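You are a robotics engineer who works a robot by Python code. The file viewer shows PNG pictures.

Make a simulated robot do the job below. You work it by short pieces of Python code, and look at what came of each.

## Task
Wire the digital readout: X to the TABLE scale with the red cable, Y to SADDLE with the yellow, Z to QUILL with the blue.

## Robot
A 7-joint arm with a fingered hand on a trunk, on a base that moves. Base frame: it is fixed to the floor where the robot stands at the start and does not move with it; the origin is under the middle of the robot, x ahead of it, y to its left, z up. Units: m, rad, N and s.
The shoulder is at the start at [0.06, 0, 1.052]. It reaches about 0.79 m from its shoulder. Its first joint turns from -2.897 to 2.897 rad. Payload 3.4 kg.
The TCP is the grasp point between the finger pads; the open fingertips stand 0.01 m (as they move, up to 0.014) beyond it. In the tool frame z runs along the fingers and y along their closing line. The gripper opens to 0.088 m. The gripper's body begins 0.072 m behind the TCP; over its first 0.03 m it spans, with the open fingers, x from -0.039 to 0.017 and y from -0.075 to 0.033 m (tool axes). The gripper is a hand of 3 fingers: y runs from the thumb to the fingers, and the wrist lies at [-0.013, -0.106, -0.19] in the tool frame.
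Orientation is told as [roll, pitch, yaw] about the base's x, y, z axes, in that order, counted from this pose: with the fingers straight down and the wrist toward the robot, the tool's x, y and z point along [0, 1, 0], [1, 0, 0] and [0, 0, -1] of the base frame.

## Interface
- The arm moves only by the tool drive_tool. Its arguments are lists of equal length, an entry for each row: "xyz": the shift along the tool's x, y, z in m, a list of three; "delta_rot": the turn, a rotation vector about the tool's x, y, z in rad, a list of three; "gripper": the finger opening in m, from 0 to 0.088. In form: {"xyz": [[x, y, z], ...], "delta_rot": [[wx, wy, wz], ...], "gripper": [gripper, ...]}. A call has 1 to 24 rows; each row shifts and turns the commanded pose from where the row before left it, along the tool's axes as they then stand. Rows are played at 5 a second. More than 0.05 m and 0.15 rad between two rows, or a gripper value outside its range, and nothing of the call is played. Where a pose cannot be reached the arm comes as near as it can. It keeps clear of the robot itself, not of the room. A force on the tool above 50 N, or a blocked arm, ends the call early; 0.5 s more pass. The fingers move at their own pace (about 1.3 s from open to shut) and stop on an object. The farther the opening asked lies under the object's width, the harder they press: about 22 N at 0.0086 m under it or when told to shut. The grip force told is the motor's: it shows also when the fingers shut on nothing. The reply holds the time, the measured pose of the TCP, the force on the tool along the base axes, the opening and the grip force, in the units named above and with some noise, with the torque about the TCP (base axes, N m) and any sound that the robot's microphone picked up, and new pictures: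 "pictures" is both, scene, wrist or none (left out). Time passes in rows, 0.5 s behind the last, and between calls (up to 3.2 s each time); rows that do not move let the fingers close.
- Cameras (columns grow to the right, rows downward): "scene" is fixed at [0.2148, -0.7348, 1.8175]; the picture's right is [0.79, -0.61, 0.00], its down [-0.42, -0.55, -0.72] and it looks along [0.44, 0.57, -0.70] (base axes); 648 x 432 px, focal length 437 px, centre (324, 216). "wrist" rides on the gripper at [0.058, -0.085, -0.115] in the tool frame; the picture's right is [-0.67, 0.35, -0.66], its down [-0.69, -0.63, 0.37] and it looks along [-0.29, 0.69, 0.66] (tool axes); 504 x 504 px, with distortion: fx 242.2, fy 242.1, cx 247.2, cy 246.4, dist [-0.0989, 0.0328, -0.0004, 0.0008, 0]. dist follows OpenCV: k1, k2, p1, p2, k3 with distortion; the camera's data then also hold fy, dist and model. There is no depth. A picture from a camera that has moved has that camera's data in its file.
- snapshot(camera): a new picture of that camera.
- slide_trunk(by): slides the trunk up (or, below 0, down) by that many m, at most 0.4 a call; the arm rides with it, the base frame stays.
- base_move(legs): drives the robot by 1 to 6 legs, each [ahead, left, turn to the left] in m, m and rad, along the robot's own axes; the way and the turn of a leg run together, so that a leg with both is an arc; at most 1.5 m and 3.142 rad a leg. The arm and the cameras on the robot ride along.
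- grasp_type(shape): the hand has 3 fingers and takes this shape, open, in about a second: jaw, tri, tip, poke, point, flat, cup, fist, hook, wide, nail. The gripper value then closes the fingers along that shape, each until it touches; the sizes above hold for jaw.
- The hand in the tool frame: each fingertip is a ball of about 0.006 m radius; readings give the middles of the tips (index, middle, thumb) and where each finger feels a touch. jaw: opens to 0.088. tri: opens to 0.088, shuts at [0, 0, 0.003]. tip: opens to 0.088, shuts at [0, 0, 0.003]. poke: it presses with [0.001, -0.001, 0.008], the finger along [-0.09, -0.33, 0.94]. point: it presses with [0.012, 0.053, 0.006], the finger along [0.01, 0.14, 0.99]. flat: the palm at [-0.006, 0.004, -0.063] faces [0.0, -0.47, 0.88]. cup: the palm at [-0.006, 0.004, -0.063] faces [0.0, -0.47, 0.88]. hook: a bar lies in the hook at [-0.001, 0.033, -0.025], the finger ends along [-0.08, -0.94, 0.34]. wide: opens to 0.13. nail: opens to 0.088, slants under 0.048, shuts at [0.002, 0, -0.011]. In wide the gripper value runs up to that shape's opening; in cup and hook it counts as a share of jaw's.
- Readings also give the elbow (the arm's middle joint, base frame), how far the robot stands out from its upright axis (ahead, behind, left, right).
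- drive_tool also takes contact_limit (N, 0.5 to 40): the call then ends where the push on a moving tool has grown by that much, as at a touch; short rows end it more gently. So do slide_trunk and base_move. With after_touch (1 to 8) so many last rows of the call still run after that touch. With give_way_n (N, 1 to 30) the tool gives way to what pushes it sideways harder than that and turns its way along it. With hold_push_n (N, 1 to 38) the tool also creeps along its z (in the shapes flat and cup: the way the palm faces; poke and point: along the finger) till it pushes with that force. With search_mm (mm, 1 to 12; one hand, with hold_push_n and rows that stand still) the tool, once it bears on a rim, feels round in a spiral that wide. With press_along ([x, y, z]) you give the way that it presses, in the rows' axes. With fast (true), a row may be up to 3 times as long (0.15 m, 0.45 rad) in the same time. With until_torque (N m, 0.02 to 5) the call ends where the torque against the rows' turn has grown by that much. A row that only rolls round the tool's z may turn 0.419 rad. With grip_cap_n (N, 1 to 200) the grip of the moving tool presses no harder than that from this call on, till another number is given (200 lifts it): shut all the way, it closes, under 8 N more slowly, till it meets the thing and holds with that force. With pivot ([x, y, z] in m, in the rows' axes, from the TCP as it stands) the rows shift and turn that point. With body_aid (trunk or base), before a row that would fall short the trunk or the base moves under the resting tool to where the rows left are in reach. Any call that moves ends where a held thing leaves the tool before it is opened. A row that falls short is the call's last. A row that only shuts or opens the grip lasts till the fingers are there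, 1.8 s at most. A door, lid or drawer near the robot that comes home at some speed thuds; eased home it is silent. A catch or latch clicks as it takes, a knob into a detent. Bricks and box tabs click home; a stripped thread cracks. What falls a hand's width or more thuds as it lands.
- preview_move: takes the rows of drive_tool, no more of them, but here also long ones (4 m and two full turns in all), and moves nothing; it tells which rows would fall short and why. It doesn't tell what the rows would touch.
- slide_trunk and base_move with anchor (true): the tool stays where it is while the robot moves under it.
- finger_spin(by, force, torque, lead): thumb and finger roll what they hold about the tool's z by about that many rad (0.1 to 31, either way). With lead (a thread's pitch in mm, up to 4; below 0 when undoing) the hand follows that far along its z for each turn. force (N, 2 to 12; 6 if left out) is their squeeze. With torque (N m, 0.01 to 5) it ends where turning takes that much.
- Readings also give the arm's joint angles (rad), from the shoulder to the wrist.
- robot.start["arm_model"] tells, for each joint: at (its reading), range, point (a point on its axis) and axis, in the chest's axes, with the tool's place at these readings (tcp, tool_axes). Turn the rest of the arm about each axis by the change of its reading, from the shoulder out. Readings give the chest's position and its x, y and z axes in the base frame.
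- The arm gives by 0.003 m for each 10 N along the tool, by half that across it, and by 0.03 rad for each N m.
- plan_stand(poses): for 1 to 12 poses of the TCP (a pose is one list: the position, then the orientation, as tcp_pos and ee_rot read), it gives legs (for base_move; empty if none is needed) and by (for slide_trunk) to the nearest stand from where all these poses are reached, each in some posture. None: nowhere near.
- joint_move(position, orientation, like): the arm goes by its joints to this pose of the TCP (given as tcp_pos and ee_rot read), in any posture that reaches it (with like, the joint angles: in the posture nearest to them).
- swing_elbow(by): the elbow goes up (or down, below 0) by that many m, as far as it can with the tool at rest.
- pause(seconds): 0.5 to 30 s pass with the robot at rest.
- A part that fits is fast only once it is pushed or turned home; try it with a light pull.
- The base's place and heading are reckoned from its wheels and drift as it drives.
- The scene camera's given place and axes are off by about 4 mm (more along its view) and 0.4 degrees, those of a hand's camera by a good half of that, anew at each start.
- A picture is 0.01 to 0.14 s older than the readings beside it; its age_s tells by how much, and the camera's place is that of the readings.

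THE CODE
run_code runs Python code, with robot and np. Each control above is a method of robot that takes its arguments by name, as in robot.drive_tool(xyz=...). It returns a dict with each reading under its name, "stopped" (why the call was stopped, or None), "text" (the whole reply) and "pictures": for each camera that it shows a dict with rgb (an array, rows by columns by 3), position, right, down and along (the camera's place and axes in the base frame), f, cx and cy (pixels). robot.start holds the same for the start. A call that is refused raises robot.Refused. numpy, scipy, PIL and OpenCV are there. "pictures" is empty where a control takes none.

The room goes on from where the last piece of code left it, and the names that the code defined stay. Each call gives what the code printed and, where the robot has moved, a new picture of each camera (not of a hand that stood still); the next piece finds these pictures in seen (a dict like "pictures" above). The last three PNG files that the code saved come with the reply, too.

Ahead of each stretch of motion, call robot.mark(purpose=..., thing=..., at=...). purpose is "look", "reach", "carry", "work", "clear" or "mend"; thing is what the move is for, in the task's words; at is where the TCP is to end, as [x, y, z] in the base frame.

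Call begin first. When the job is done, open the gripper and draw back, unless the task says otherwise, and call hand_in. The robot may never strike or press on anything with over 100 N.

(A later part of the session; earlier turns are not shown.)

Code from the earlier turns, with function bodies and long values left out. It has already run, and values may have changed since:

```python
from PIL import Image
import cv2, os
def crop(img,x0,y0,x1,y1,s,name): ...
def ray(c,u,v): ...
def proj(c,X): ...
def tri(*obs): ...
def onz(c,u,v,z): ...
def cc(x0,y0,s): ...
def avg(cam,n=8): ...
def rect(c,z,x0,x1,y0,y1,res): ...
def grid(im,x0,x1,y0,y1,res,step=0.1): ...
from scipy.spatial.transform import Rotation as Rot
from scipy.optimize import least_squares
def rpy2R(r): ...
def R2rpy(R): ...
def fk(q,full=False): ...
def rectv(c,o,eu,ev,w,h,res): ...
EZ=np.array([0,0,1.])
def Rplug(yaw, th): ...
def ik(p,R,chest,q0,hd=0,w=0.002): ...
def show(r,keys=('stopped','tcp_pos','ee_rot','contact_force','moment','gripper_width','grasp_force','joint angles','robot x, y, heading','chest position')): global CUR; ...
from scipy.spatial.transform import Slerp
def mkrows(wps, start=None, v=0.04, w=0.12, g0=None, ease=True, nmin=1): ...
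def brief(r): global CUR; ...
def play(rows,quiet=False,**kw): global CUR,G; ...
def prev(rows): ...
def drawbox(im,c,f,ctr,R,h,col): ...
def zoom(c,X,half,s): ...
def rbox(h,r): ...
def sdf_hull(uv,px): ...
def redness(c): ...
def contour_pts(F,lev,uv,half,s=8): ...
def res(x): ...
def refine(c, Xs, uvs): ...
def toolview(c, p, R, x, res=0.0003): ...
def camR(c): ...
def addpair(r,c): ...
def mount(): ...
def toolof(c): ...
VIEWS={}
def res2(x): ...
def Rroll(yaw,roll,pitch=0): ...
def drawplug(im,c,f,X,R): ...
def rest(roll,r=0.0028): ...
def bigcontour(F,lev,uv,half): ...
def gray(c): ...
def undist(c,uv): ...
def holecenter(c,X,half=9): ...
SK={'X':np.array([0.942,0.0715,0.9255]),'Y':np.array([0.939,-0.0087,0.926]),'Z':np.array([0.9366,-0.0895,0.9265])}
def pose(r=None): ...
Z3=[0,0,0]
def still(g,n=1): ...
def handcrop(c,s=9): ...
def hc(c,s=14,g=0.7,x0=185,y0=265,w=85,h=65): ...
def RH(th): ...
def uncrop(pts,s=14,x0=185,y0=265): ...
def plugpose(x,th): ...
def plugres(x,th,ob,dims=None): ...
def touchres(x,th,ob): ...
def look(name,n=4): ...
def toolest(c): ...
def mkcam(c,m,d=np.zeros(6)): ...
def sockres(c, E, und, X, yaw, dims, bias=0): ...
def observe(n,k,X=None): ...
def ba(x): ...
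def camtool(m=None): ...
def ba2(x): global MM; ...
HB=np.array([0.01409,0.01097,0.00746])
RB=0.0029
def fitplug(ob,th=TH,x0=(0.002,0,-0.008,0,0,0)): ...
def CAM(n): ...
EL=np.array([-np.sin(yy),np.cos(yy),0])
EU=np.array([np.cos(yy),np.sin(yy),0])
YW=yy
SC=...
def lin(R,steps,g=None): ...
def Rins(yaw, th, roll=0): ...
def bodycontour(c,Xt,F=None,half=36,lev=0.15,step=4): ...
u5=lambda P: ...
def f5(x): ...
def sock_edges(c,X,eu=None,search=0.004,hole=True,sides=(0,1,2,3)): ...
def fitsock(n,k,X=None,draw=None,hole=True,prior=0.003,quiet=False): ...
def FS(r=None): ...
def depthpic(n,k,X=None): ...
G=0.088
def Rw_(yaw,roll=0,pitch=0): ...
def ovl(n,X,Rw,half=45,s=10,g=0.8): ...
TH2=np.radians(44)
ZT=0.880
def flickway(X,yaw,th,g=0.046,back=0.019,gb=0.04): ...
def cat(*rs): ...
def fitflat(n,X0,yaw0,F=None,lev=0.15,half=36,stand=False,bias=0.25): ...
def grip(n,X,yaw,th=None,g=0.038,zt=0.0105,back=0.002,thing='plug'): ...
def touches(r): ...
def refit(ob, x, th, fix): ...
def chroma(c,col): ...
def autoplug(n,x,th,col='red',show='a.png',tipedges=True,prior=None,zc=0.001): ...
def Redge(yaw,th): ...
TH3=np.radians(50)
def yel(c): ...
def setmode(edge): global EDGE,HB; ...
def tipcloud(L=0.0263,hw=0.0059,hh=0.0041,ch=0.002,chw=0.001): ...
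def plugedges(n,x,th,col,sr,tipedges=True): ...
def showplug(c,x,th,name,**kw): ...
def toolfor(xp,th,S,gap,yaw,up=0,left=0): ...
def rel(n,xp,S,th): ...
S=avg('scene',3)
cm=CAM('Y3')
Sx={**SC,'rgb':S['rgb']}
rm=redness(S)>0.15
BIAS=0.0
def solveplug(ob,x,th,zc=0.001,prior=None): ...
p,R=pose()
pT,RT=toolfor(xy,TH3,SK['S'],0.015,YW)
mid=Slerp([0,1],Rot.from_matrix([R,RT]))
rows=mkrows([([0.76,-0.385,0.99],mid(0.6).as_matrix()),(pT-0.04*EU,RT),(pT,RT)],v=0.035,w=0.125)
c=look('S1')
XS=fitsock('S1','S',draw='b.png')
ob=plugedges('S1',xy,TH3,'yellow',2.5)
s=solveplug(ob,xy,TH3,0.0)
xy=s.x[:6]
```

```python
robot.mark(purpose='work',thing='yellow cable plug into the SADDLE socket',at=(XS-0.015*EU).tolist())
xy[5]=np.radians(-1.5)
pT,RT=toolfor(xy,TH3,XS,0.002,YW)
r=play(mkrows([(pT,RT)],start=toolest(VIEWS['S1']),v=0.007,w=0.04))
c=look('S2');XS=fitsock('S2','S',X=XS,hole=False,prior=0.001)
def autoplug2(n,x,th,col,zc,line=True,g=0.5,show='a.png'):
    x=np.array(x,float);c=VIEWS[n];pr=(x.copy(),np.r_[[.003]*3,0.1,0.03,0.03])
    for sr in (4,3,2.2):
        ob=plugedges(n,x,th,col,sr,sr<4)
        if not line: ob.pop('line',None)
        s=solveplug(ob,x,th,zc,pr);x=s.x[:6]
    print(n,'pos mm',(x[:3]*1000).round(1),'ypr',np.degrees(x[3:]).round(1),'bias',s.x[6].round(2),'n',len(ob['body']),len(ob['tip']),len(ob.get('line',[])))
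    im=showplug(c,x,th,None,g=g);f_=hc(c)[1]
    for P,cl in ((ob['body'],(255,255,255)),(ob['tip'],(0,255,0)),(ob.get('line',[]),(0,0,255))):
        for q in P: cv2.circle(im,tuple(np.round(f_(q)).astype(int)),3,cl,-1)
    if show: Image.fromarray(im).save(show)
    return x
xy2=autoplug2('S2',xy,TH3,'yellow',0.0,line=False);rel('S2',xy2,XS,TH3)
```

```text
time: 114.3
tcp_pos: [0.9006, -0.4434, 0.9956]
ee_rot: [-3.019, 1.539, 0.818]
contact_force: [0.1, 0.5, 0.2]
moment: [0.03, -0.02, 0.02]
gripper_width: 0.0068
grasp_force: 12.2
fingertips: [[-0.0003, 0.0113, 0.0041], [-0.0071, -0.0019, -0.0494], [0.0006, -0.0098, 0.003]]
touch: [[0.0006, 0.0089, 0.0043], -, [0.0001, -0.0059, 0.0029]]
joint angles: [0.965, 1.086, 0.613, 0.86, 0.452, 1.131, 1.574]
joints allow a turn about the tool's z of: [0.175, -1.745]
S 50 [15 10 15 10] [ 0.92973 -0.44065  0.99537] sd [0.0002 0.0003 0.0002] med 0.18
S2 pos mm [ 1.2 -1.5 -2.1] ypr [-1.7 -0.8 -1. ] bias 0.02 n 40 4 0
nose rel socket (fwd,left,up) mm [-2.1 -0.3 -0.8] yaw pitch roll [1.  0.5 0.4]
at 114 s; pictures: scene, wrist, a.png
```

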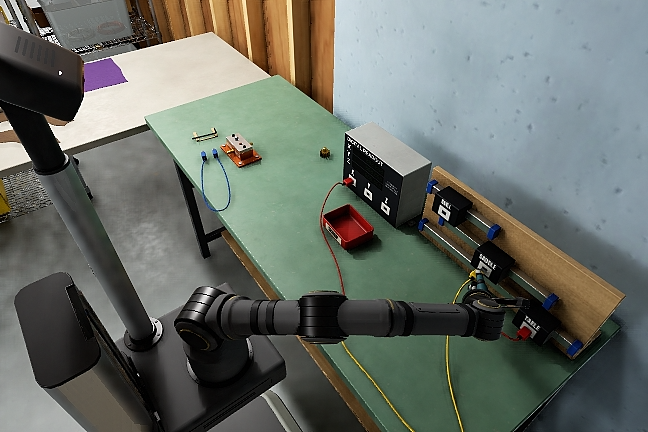

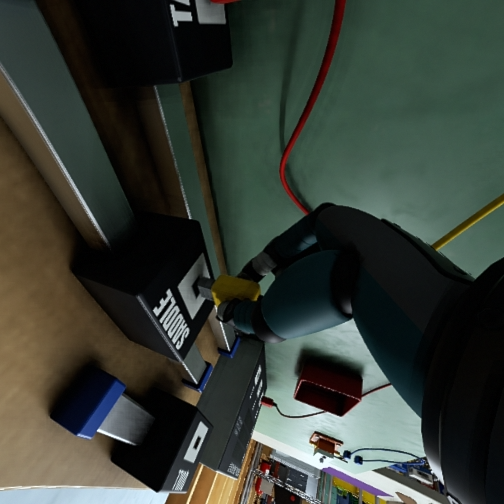

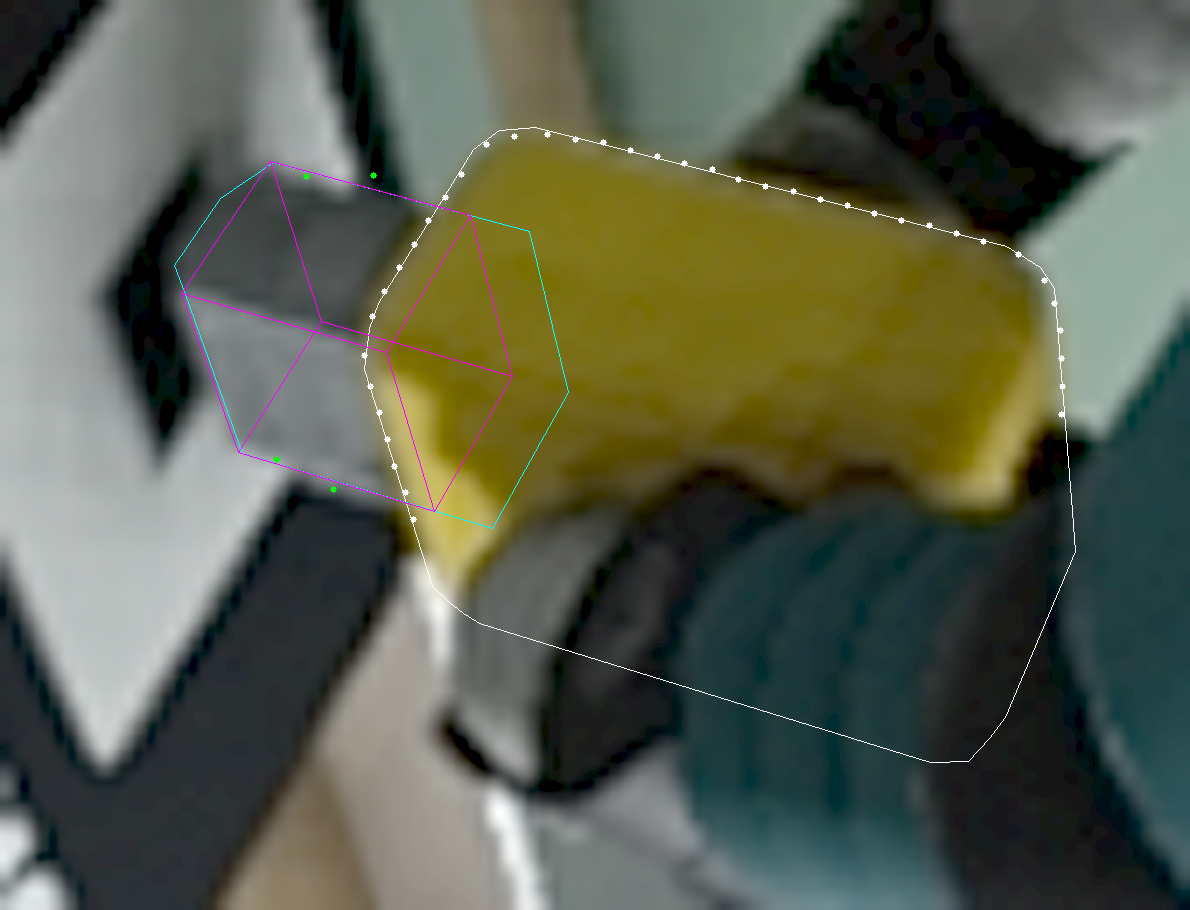

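```python
p,R=toolest(VIEWS['S2'])
print(robot.preview_move(**lin(R,[(0.005,0,0)]*6))['text'])
def insert(R,corr,k,S,nm,gap=0.002):
    p0=pose()[0]
    r=play(lin(R,[(0.001,corr[0],corr[1])]+[(0.002,0,0)]*7),contact_limit=7,quiet=True)
    d=(pose()[0]-p0)@EU-gap;print('depth about',round(d*1000,1),FS(),r['moment'])
    return d
d=insert(R,(0.0003,0.0008),'S',XS,'S3')
if d>0.003:
    r=play(lin(R,[(0.002,0,0)]*3+[(0.0015,0,0)]*6),contact_limit=22,grip_cap_n=200);print(FS())
c=look('S3');Image.fromarray(hc(c,g=0.5)[0]).save('a.png');Image.fromarray(depthpic('S3','S',XS)).save('b.png')
```

```text
every row is in reach
fingertips at the last pose, as now bent (base frame): [[0.933, -0.442, 0.985], [0.888, -0.471, 0.997], [0.932, -0.443, 1.007]]
STOPPED stopped in row 8: the force on the tool changed by as much as was asked; the commanded pose now lies on the row's line, as far along as the tool got
depth about 8.9 [-2.82164  0.60691 -0.6    ] [0.02, -0.02, 0.03]
time: 119.3
tcp_pos: [0.9189, -0.4435, 0.9977]
ee_rot: [-2.709, 1.536, 1.142]
contact_force: [-20.3, 5.1, -2.7]
moment: [0.09, 0.31, 0.12]
gripper_width: 0.0067
grasp_force: 11.6
fingertips: [[0.0022, 0.0127, 0.0037], [-0.0071, -0.0019, -0.0494], [-0.0014, -0.0088, 0.0028]]
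touch: [[0.0026, 0.0123, 0.0064], -, [-0.0013, -0.005, 0.0022]]
joint angles: [0.845, 1.223, 0.576, 0.564, 0.422, 1.25, 1.655]
joints allow a turn about the tool's z of: [0.0, -1.745]
heard: snap
[-20.45772   4.42511  -2.7    ]
S3 tcp rel socket mm [-11.4  -2.3   2.3]
at 119 s; pictures: scene, wrist, a.png, b.png
```

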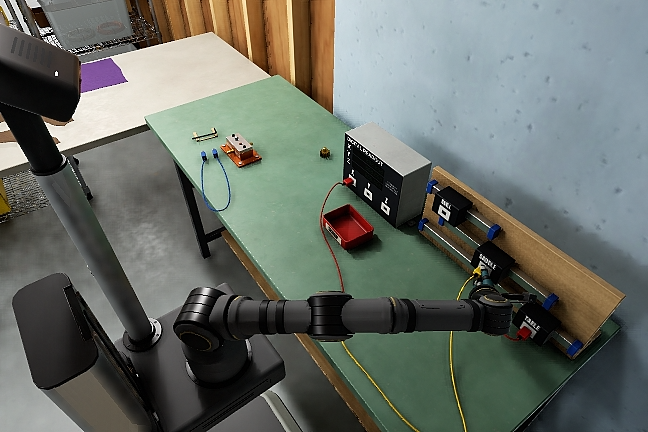

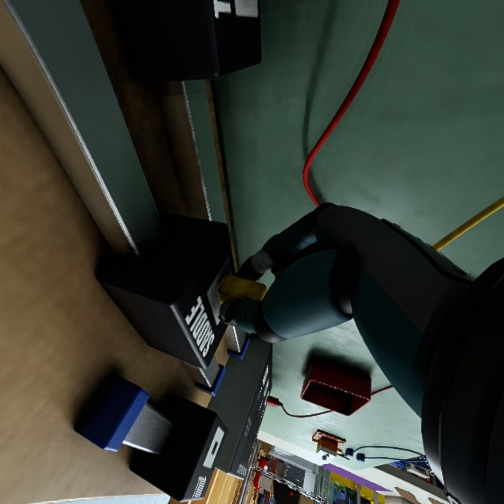

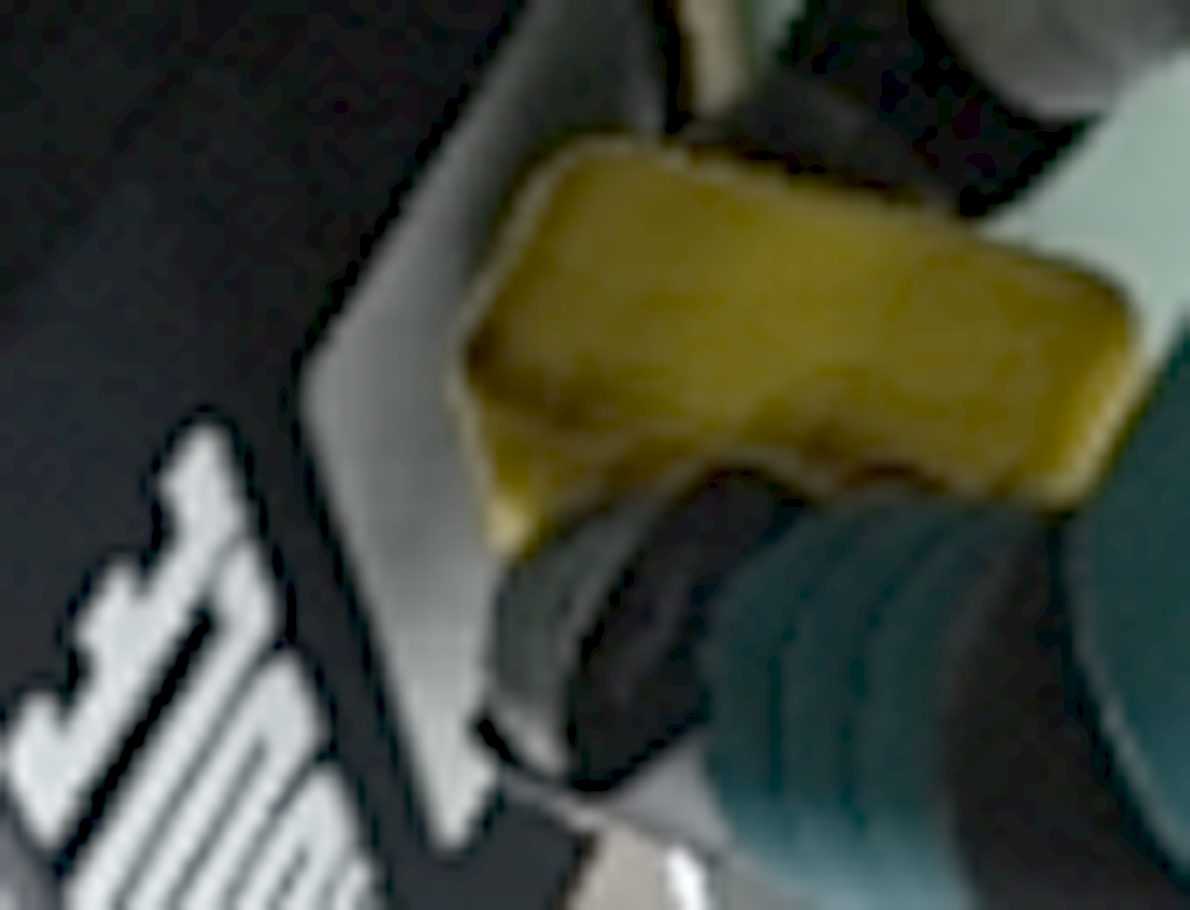

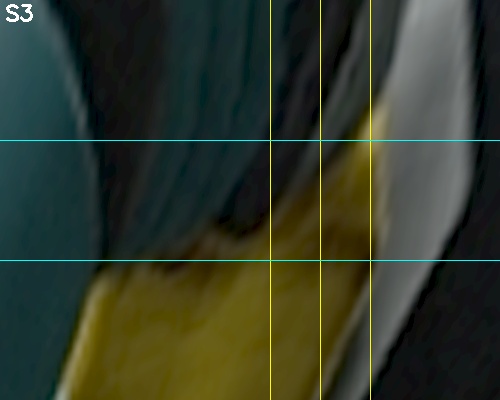

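```python
r=play(lin(R,[(-0.0047,0,0)]*3+[(0,0,0)]*2));print(FS())
if FS()[0]<2.5:
    r=play(lin(R,[(-(4.5-FS()[0])*0.00045,0,0)]+[(0,0,0)]*2));print(FS())
c=look('S4');Image.fromarray(hc(c,g=0.5)[0]).save('a.png')
```

```text
time: 120.4
tcp_pos: [0.9159, -0.4426, 0.9973]
ee_rot: [-2.944, 1.533, 0.896]
contact_force: [6.1, -1.9, -1.0]
mean force: [4.63, 0.11, -1.39]
moment: [-0.05, -0.05, -0.06]
gripper_width: 0.006
grasp_force: 11.0
fingertips: [[0.0, 0.0129, 0.0031], [-0.0071, -0.0019, -0.0494], [-0.0003, -0.0089, 0.0025]]
touch: [[-0.0007, 0.0102, 0.0041], -, [0.0003, -0.0053, 0.0022]]
joint angles: [0.901, 1.148, 0.593, 0.721, 0.443, 1.178, 1.614]
joints allow a turn about the tool's z of: [0.0, -1.745]
[ 4.62382  0.26323 -1.39   ]
at 120 s; pictures: scene, wrist, a.png
```

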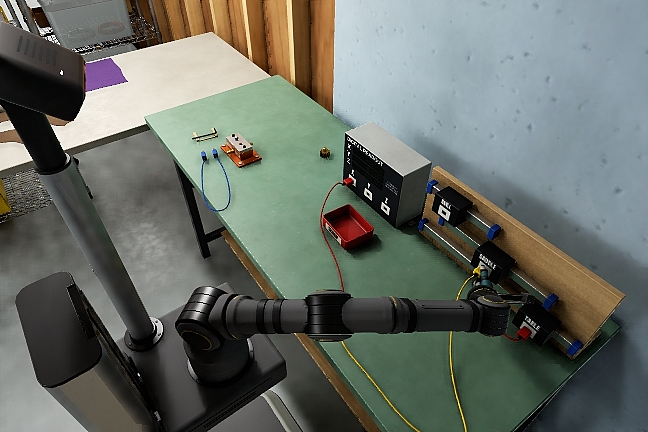

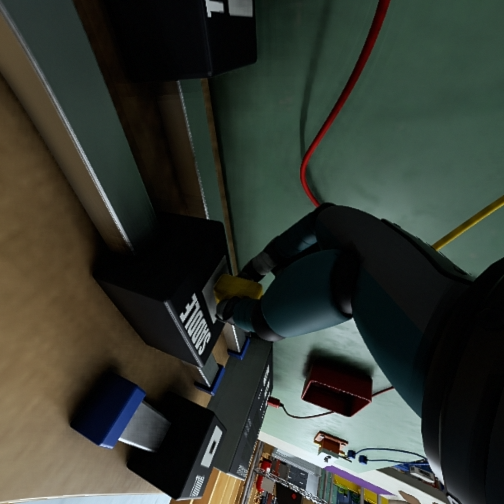

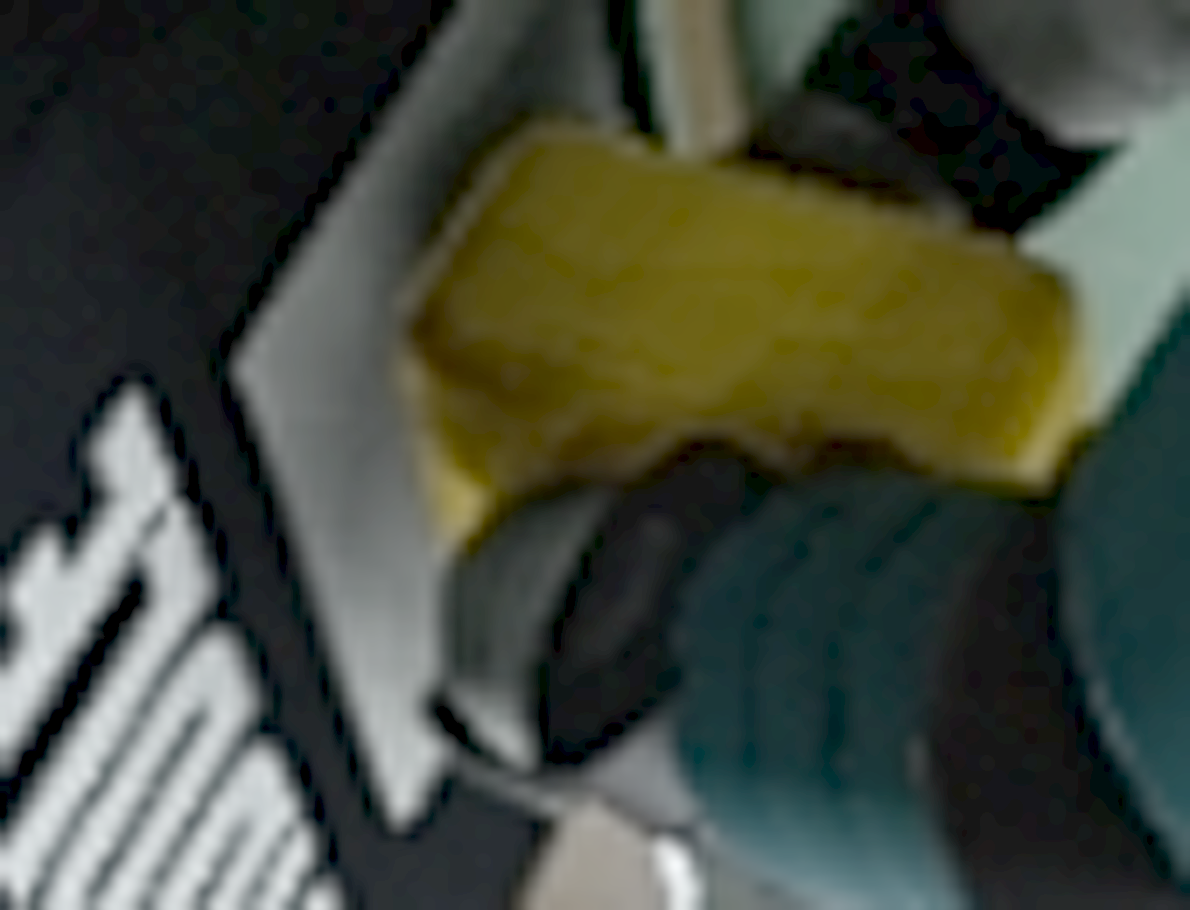

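```python
robot.mark(purpose='clear',thing='yellow cable plug in the SADDLE socket',at=[0.86,-0.49,1.04])
r=play(dict(xyz=[(R.T@(0.0015*EU)).tolist(),Z3],delta_rot=[Z3]*2,gripper=[G,0.03]),quiet=True)
p,R=pose();Rp=Rplug(1.54,TH2);mid=Slerp([0,1],Rot.from_matrix([R,Rp]))
way=[(p-0.014*EU-0.035*EL,R,0.032),([0.86,-0.49,1.045],mid(0.1).as_matrix(),0.036),([0.72,-0.41,1.03],mid(0.65).as_matrix(),0.044),([0.592,-0.30,0.935],Rp,0.046)]
rows=mkrows(way,v=0.04,w=0.13)
robot.mark(purpose='reach',thing='second yellow cable plug',at=[0.588,-0.285,0.90])
r=play(rows)
setmode(False)
c=look('Y4');Image.fromarray(c['rgb'][220:500,110:390]).resize((1120,1120),Image.BICUBIC).save('a.png')
```

```text
time: 126.6
tcp_pos: [0.5916, -0.301, 0.935]
ee_rot: [0.766, -0.001, -0.028]
contact_force: [-0.3, -0.3, -0.1]
moment: [-0.01, 0.01, -0.03]
gripper_width: 0.0454
grasp_force: 0.0
fingertips: [[-0.0002, 0.0292, 0.0042], [-0.0076, -0.003, -0.0401], [-0.0001, -0.0292, 0.0033]]
joint angles: [2.286, 0.693, 1.396, 2.374, 0.41, 0.745, -0.941]
joints allow a turn about the tool's z of: [2.967, -3.142]
at 127 s; pictures: scene, wrist, a.png
```

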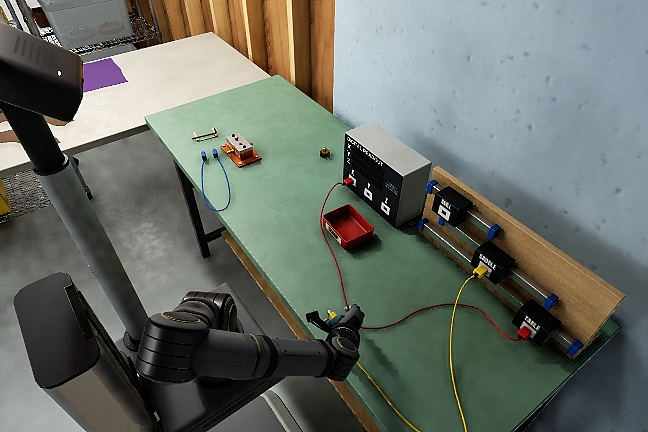

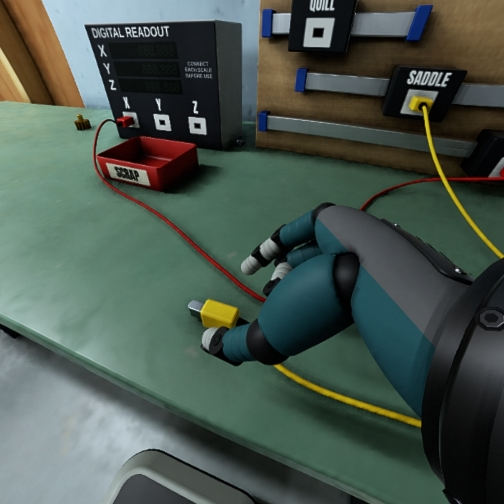

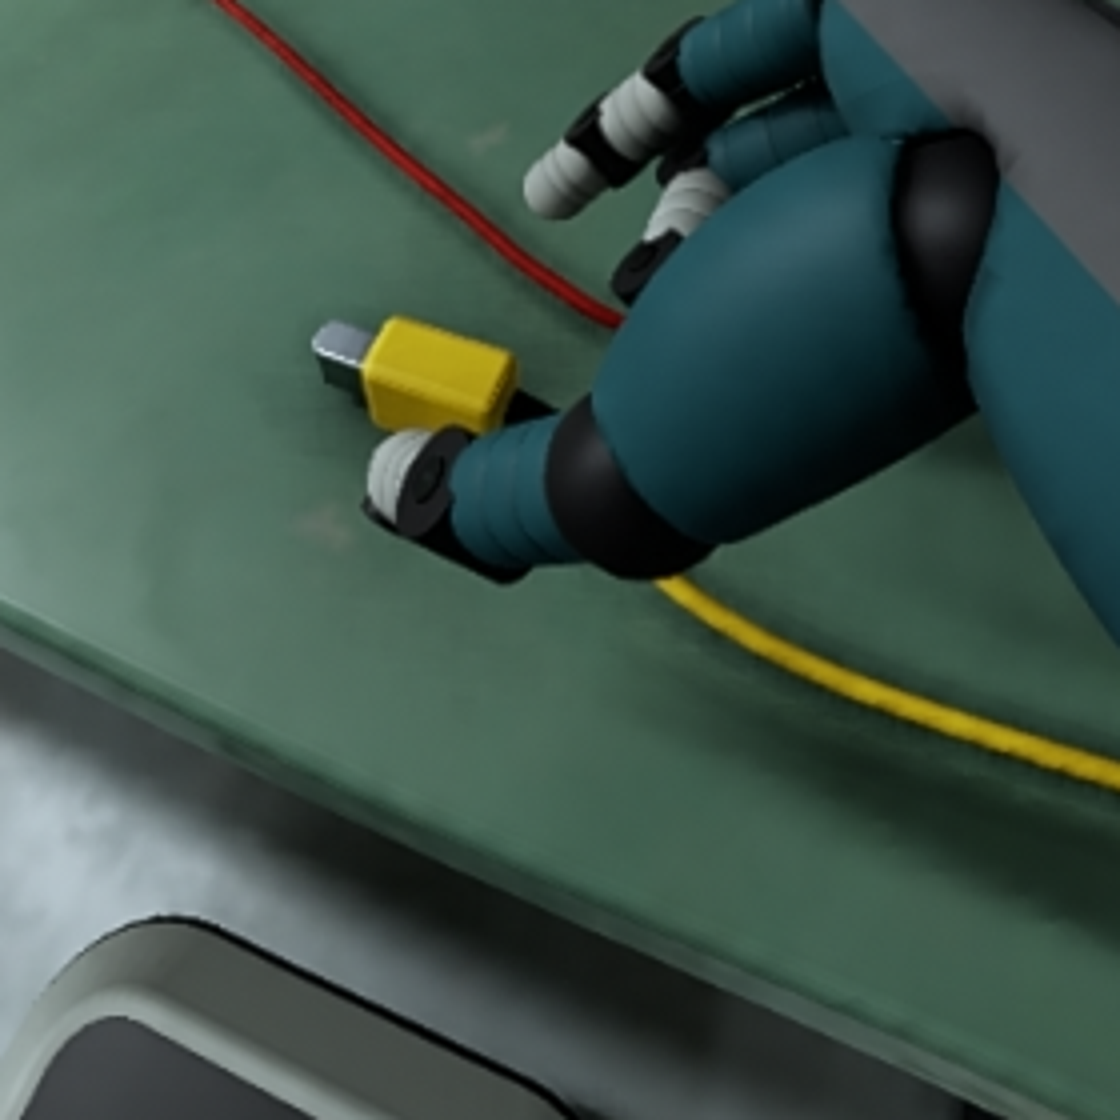

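```python
r=robot.base_move(legs=[[0.0,0.165,0.006]],anchor=True);brief(r);print(r['robot x, y, heading'],r['elbow'])
c=look('Y5')
Xy2,yy2=fitflat('Y5',np.array([0.5998,-0.2834,0.891]),1.54,F=yel(c),lev=0.28,half=28,stand=True)
Image.fromarray(ovl('Y5',Xy2,Rw_(yy2,np.pi/2),40,10)).save('a.png')
```

```text
time: 130.5
tcp_pos: [0.5909, -0.3002, 0.9351]
ee_rot: [0.77, 0.0, -0.03]
contact_force: [0.5, 0.8, -0.4]
moment: [0.01, -0.01, -0.01]
gripper_width: 0.0454
grasp_force: 0.1
fingertips: [[-0.0002, 0.0292, 0.0042], [-0.0076, -0.003, -0.0401], [-0.0001, -0.0292, 0.0033]]
joint angles: [1.972, 0.901, 1.026, 1.705, 0.213, 1.129, -0.885]
[0.2694, -0.0377, 0.003] [0.2739, -0.2462, 1.1965]
plug [ 0.59904 -0.28057] 89.3 inliers 0.52
at 130 s; pictures: scene, wrist, a.png
```

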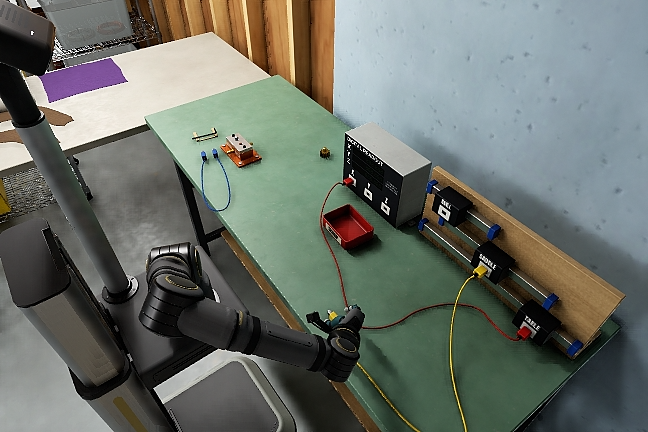

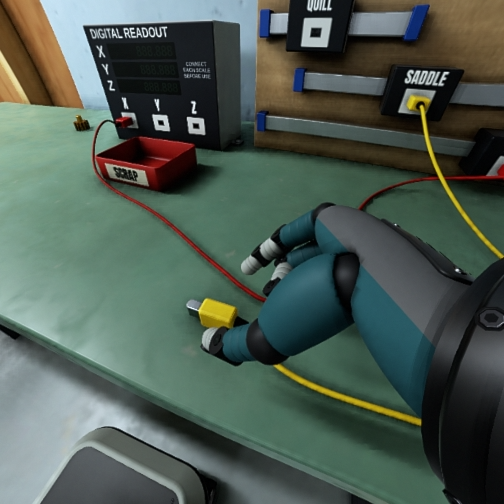

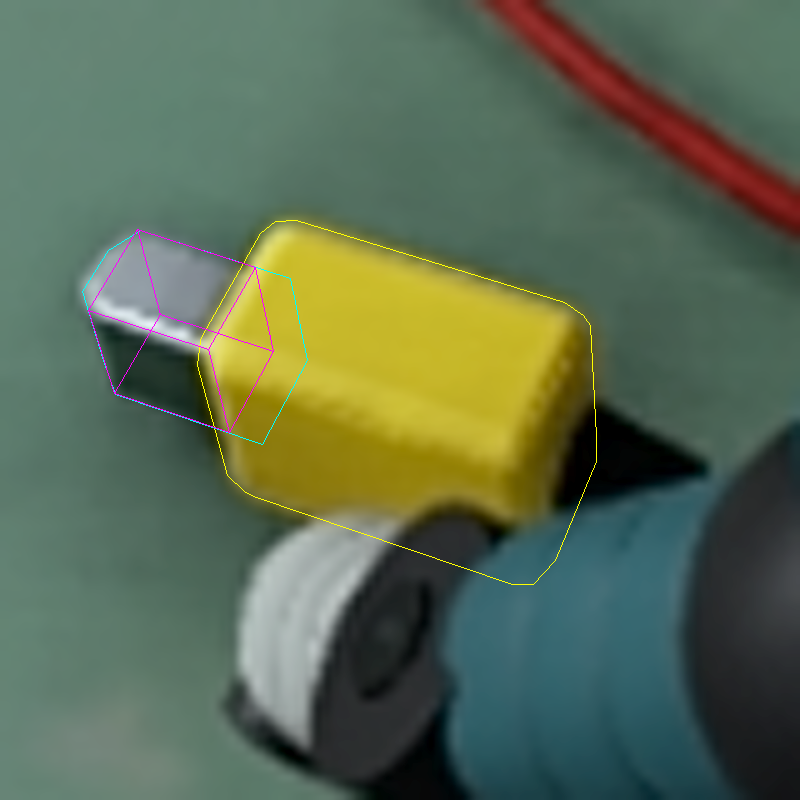

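```python
def flickway(X,yaw,th,sgn=1,g=0.046,back=0.023,gb=0.04):
    R=Rplug(yaw,th);b=R[:,1]*sgn;tip=np.array([0,-(g/2+0.0068),0.0035]) if sgn>0 else np.array([0,g/2+0.006,0.004]);base=np.array([X[0],X[1],ZT])
    def T(s,z): return (base+b*s/1000+EZ*z/1000-R@tip,R,g)
    down=[T(-19,27),T(-17.5,16.5)]
    arc=[T(-13.5,17.5),T(-8,21.7),T(-2,24.7),T(5,26.2),T(12,26.3),T(19,25),T(25,24)]
    a=np.array([np.cos(yaw),np.sin(yaw),0])
    return down,arc,(base+b*back-a*0.002+EZ*0.029,R,gb),b
def flick(n,X,yaw,sgn,thing):
    down,arc,ret,b=flickway(X,yaw,TH2,sgn)
    r1=mkrows(down,start=toolest(VIEWS[n]),v=0.012,w=0.04,ease=False)
    r2=mkrows(arc,start=down[-1][:2],v=0.0075,ease=False,g0=0.046)
    r3=mkrows([(arc[-1][0]-0.012*b+0.003*EZ,arc[-1][1],0.044),ret],start=arc[-1][:2],v=0.013,ease=False,g0=0.046)
    robot.mark(purpose='work',thing=thing+' (tip it onto its flat side)',at=ret[0].tolist())
    play(cat(r1,r2,r3));return np.array([X[0],X[1],ZT+0.0075])+b*0.024
Xe=flick('Y5',Xy2,yy2,-1,'second yellow cable plug')
c=look('Y6')
Xf,yf=fitflat('Y6',Xe,yy2,F=yel(c),lev=0.28,half=38)
Image.fromarray(ovl('Y6',Xf,Rw_(yf),45,10)).save('a.png')
```

```text
time: 133.9
tcp_pos: [0.5766, -0.2811, 0.9088]
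ee_rot: [0.77, 0.0, -0.015]
contact_force: [0.7, 0.4, 0.2]
moment: [0.02, 0.01, 0.03]
gripper_width: 0.0382
grasp_force: 0.1
fingertips: [[0.0002, 0.0266, 0.004], [-0.0069, -0.0034, -0.0395], [0.0, -0.0267, 0.0027]]
joint angles: [2.016, 0.906, 1.004, 1.81, 0.209, 1.073, -0.96]
joints allow a turn about the tool's z of: [3.142, -1.396]
plug [ 0.58001 -0.27558] 89.0 inliers 0.39
at 134 s; pictures: scene, wrist, a.png
```

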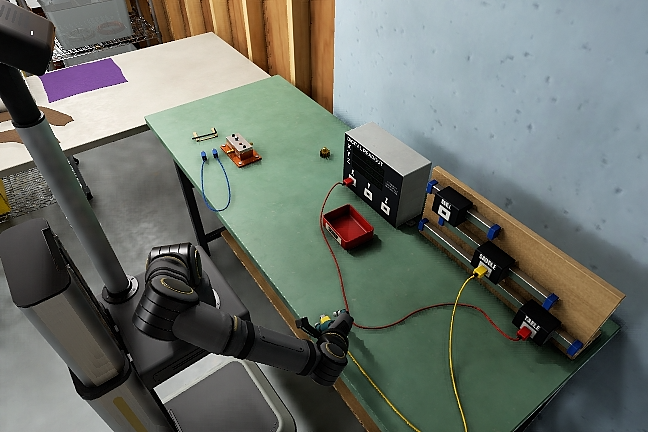

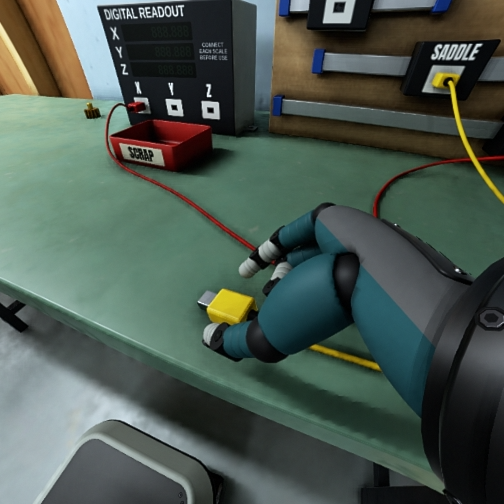

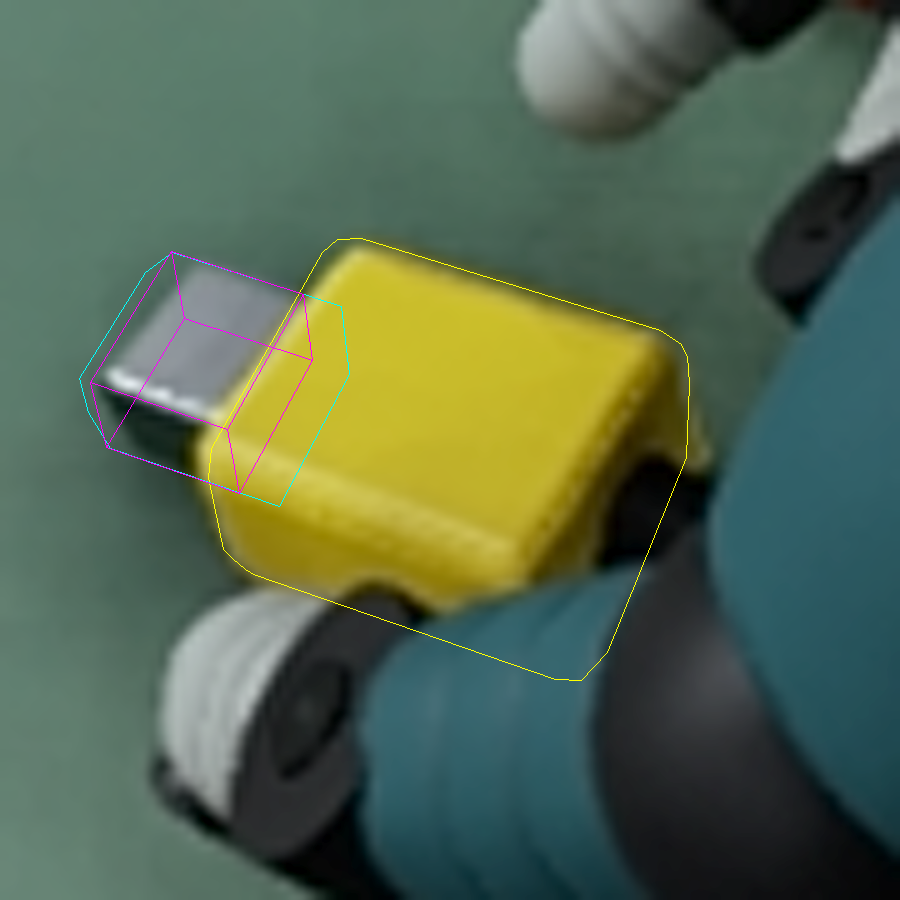

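```python
def fitground(n,X,Rw,col,th=None,show='a.png',extra=None):
    th=TH2 if th is None else th
    p,R=toolest(VIEWS[n]);H=RH(th);x=np.r_[H.T@R.T@(X-p),Rot.from_matrix(H.T@R.T@Rw).as_euler('ZYX')]
    cloud=np.vstack([rbox(HB,RB),tipcloud()])
    for sr in (5,4,3,2.2):
        ob=plugedges(n,x,th,col,sr,sr<4)
        if extra: 
            for k,v in extra.items(): ob[k]=np.vstack([ob[k],v]) if k in ob else v
        nb=len(ob['body'])
        def f(y):
            rr=plugres(y,th,ob);rr[:nb]=(rr[:nb]+BIAS/0.3)*0.55;Xp,Rp=plugpose(y,th)
            return np.r_[rr,(((cloud@Rp.T+Xp)@R.T+p)[:,2].min()-ZT)/0.0007]
        x=least_squares(f,x,x_scale=[.001]*3+[.05]*3,loss='soft_l1').x
    Xp,Rp=plugpose(x,th);Xw=p+R@Xp;Rw=R@Rp;print(n,Xw,'ypr',np.degrees(Rot.from_matrix(Rw).as_euler('ZYX')).round(1))
    im=showplug(VIEWS[n],x,th,None,g=0.7);f_=hc(VIEWS[n])[1]
    for P,cl in ((ob['body'],(255,0,0)),(ob['tip'],(0,255,0)),(ob.get('line',[]),(0,0,255))):
        for q in P: cv2.circle(im,tuple(np.round(f_(q)).astype(int)),3,cl,-1)
    if show: Image.fromarray(im).save(show)
    return Xw,Rw
Xw,Rw=fitground('Y6',Xf,Rw_(yf-0.05,0,0.15),'yellow')
```

```text
Y6 [ 0.57834 -0.27626  0.88945] ypr [80.5 11.2  1.8]
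at 134 s; pictures: a.png
```

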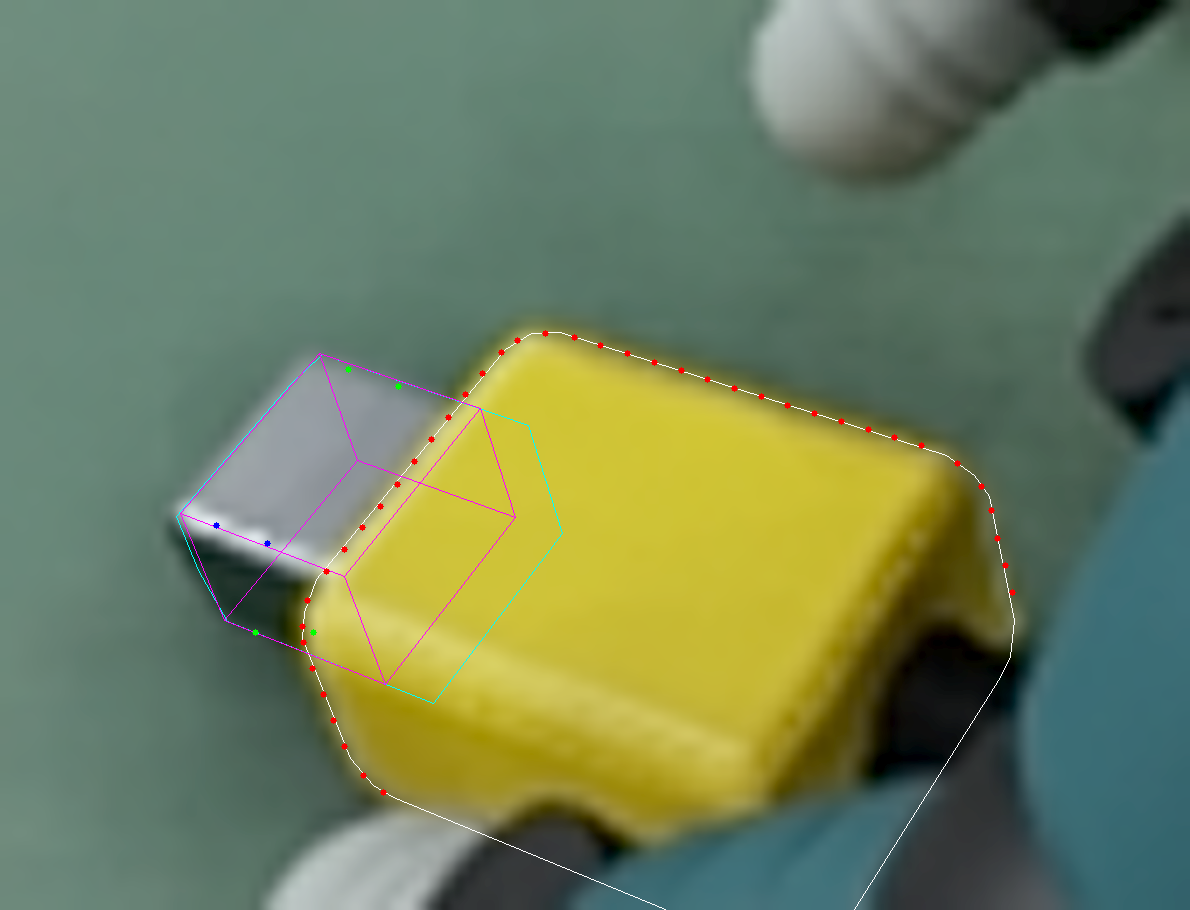

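```python
def gripat(n,Xw,Rw,th,thing,g=0.036,cap=11,close=0.004,off=(-0.002,0,0.0026)):
    R=Rw@RH(th).T;pg=Xw+Rw@np.array(off);pg[2]=max(pg[2],ZT+0.0103)
    robot.mark(purpose='reach',thing=thing,at=pg.tolist())
    play(mkrows([(pg+0.009*EZ,R,g),(pg,R,g)],start=toolest(VIEWS[n]),v=0.006,w=0.08,ease=False),contact_limit=2.5,quiet=True)
    return play(still(close,2),grip_cap_n=cap)
r=gripat('Y6',Xw,Rw_(np.radians(80.5),0,np.radians(10)),TH2,'second yellow cable plug')
c=look('Y7');xy=autoplug2('Y7',[0.002,0,-0.003,0,0,0],TH2,'yellow',0.0005,g=0.7)
```

```text
time: 137.1
tcp_pos: [0.578, -0.2781, 0.8908]
ee_rot: [0.594, 0.003, -0.161]
contact_force: [0.6, 0.8, -0.2]
mean force: [0.04, 0.09, 0.22]
moment: [0.01, 0.03, 0.01]
gripper_width: 0.0162
grasp_force: 11.6
fingertips: [[0.0, 0.0133, 0.003], [-0.0063, -0.0024, -0.0455], [0.0001, -0.0169, 0.002]]
touch: [[-0.0005, 0.0108, 0.0034], -, [-0.0005, -0.0121, 0.0022]]
joint angles: [2.131, 0.785, 1.063, 2.033, 0.25, 0.771, -1.014]
joints allow a turn about the tool's z of: [3.665, -2.094]
Y7 pos mm [ 1.5  0.6 -2.9] ypr [0.7 0.5 1.3] bias -0.04 n 46 3 2
at 137 s; pictures: scene, wrist, a.png
```

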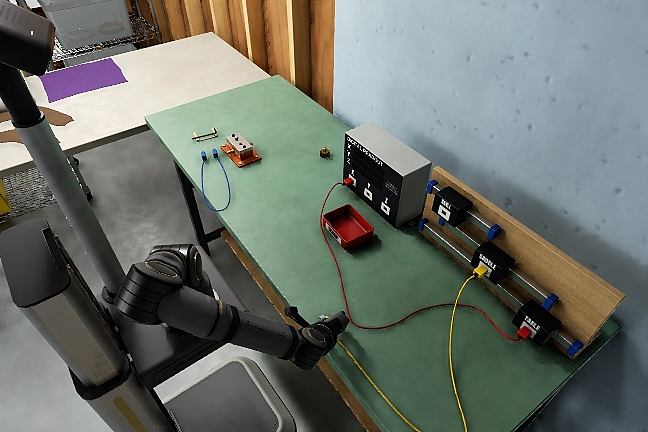

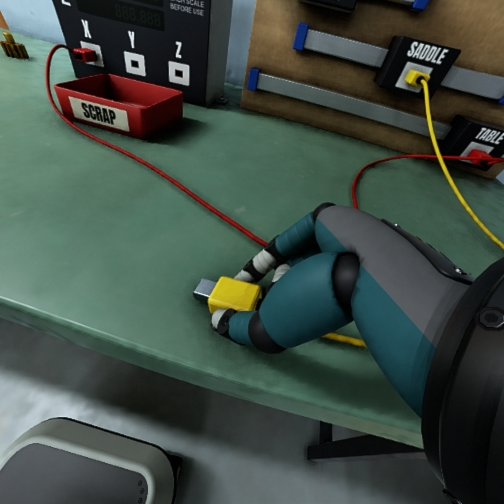

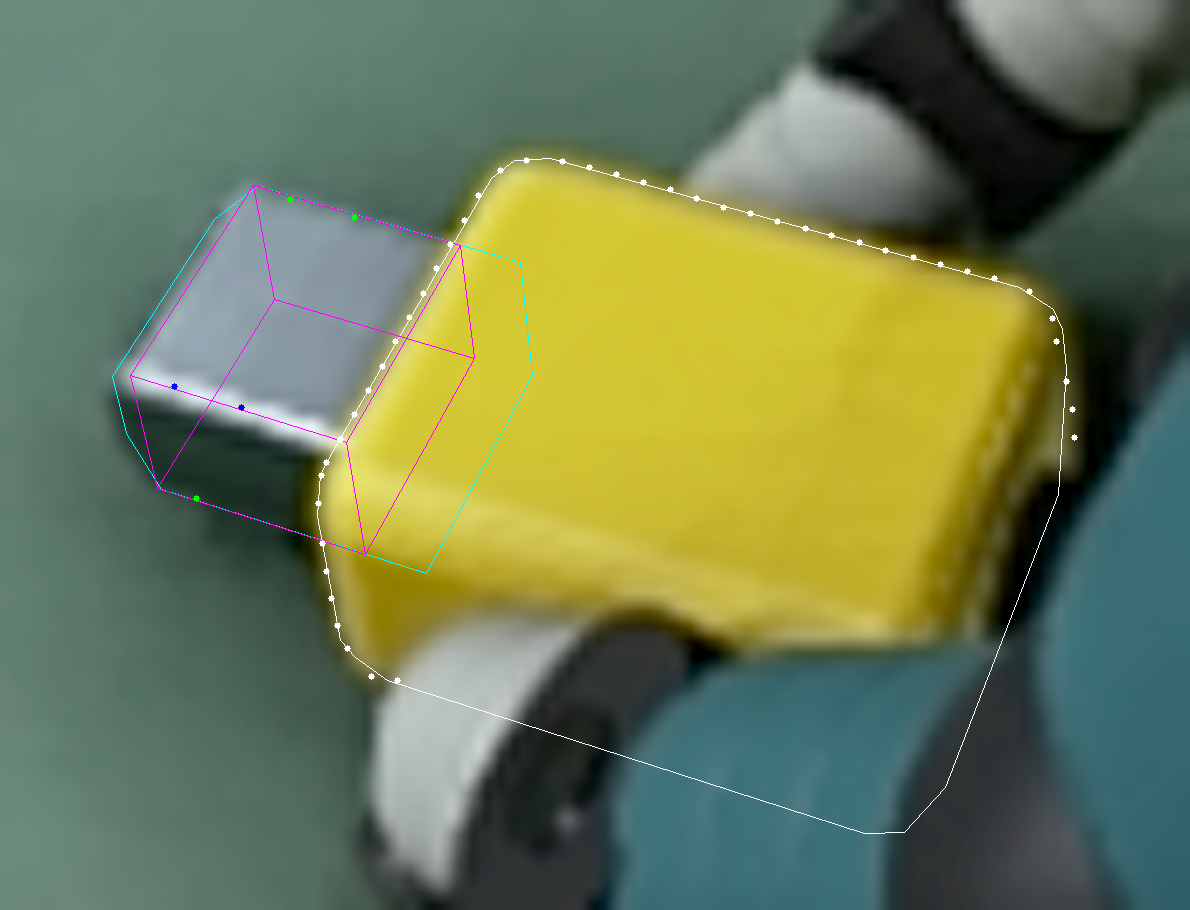

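```python
robot.mark(purpose='carry',thing='yellow cable plug to socket Y',at=(SK['Y']-0.015*EU).tolist())
SK['Y']=np.array([0.9417,-0.0098,0.9238]);SK['Z']=SK['Y']-0.08*EL
p,R=pose();pT,RT=toolfor(xy,TH2,SK['Y'],0.012,YW,up=0.001)
way=[(p+[0.002,0.005,0.022],R),([0.62,-0.20,0.96],Rplug(np.radians(66),np.radians(42))),([0.75,-0.05,0.985],Rplug(np.radians(28),TH2)),(pT-0.022*EU+0.03*EZ,RT),(pT,RT)]
rows=mkrows(way,v=0.034,w=0.11)
r=play(rows)
c=look('Y8');XY=fitsock('Y8','Y',draw='b.png');xy=autoplug2('Y8',xy,TH2,'yellow',0.0005,g=0.7);rel('Y8',xy,XY,TH2)
```

```text
time: 138.8
tcp_pos: [0.658, -0.148, 0.9717]
ee_rot: [0.737, -0.002, -0.626]
contact_force: [0.0, 0.2, 0.3]
moment: [0.04, 0.02, -0.01]
gripper_width: 0.0162
grasp_force: 11.1
fingertips: [[0.0, 0.0133, 0.003], [-0.0068, -0.0019, -0.0492], [0.0001, -0.0169, 0.002]]
touch: [[0.0006, 0.0102, 0.0025], -, [-0.0004, -0.011, 0.0018]]
joint angles: [2.562, 0.597, 1.888, 2.56, 0.81, 0.182, -0.688]
out of reach, approached as far as the arm can: row 6 (row 6: joint 4 at its end (1 is at the shoulder); short by 0.018 m and 0.052 rad)
joints allow a turn about the tool's z of: [0.175, -4.014]
Y 80 [15 15 15 15  5  5  5  5] [ 0.93892 -0.00872  0.92398] sd [0.0011 0.0004 0.0005] med 0.26
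Y8 pos mm [ 1.3  0.7 -2.3] ypr [ 2.1 -0.8  3.6] bias 0.09 n 46 2 2
nose rel socket (fwd,left,up) mm [-262.6 -124.1   45.4] yaw pitch roll [58.1  0.9  3.5]
at 139 s; pictures: scene, wrist, b.png, a.png
```

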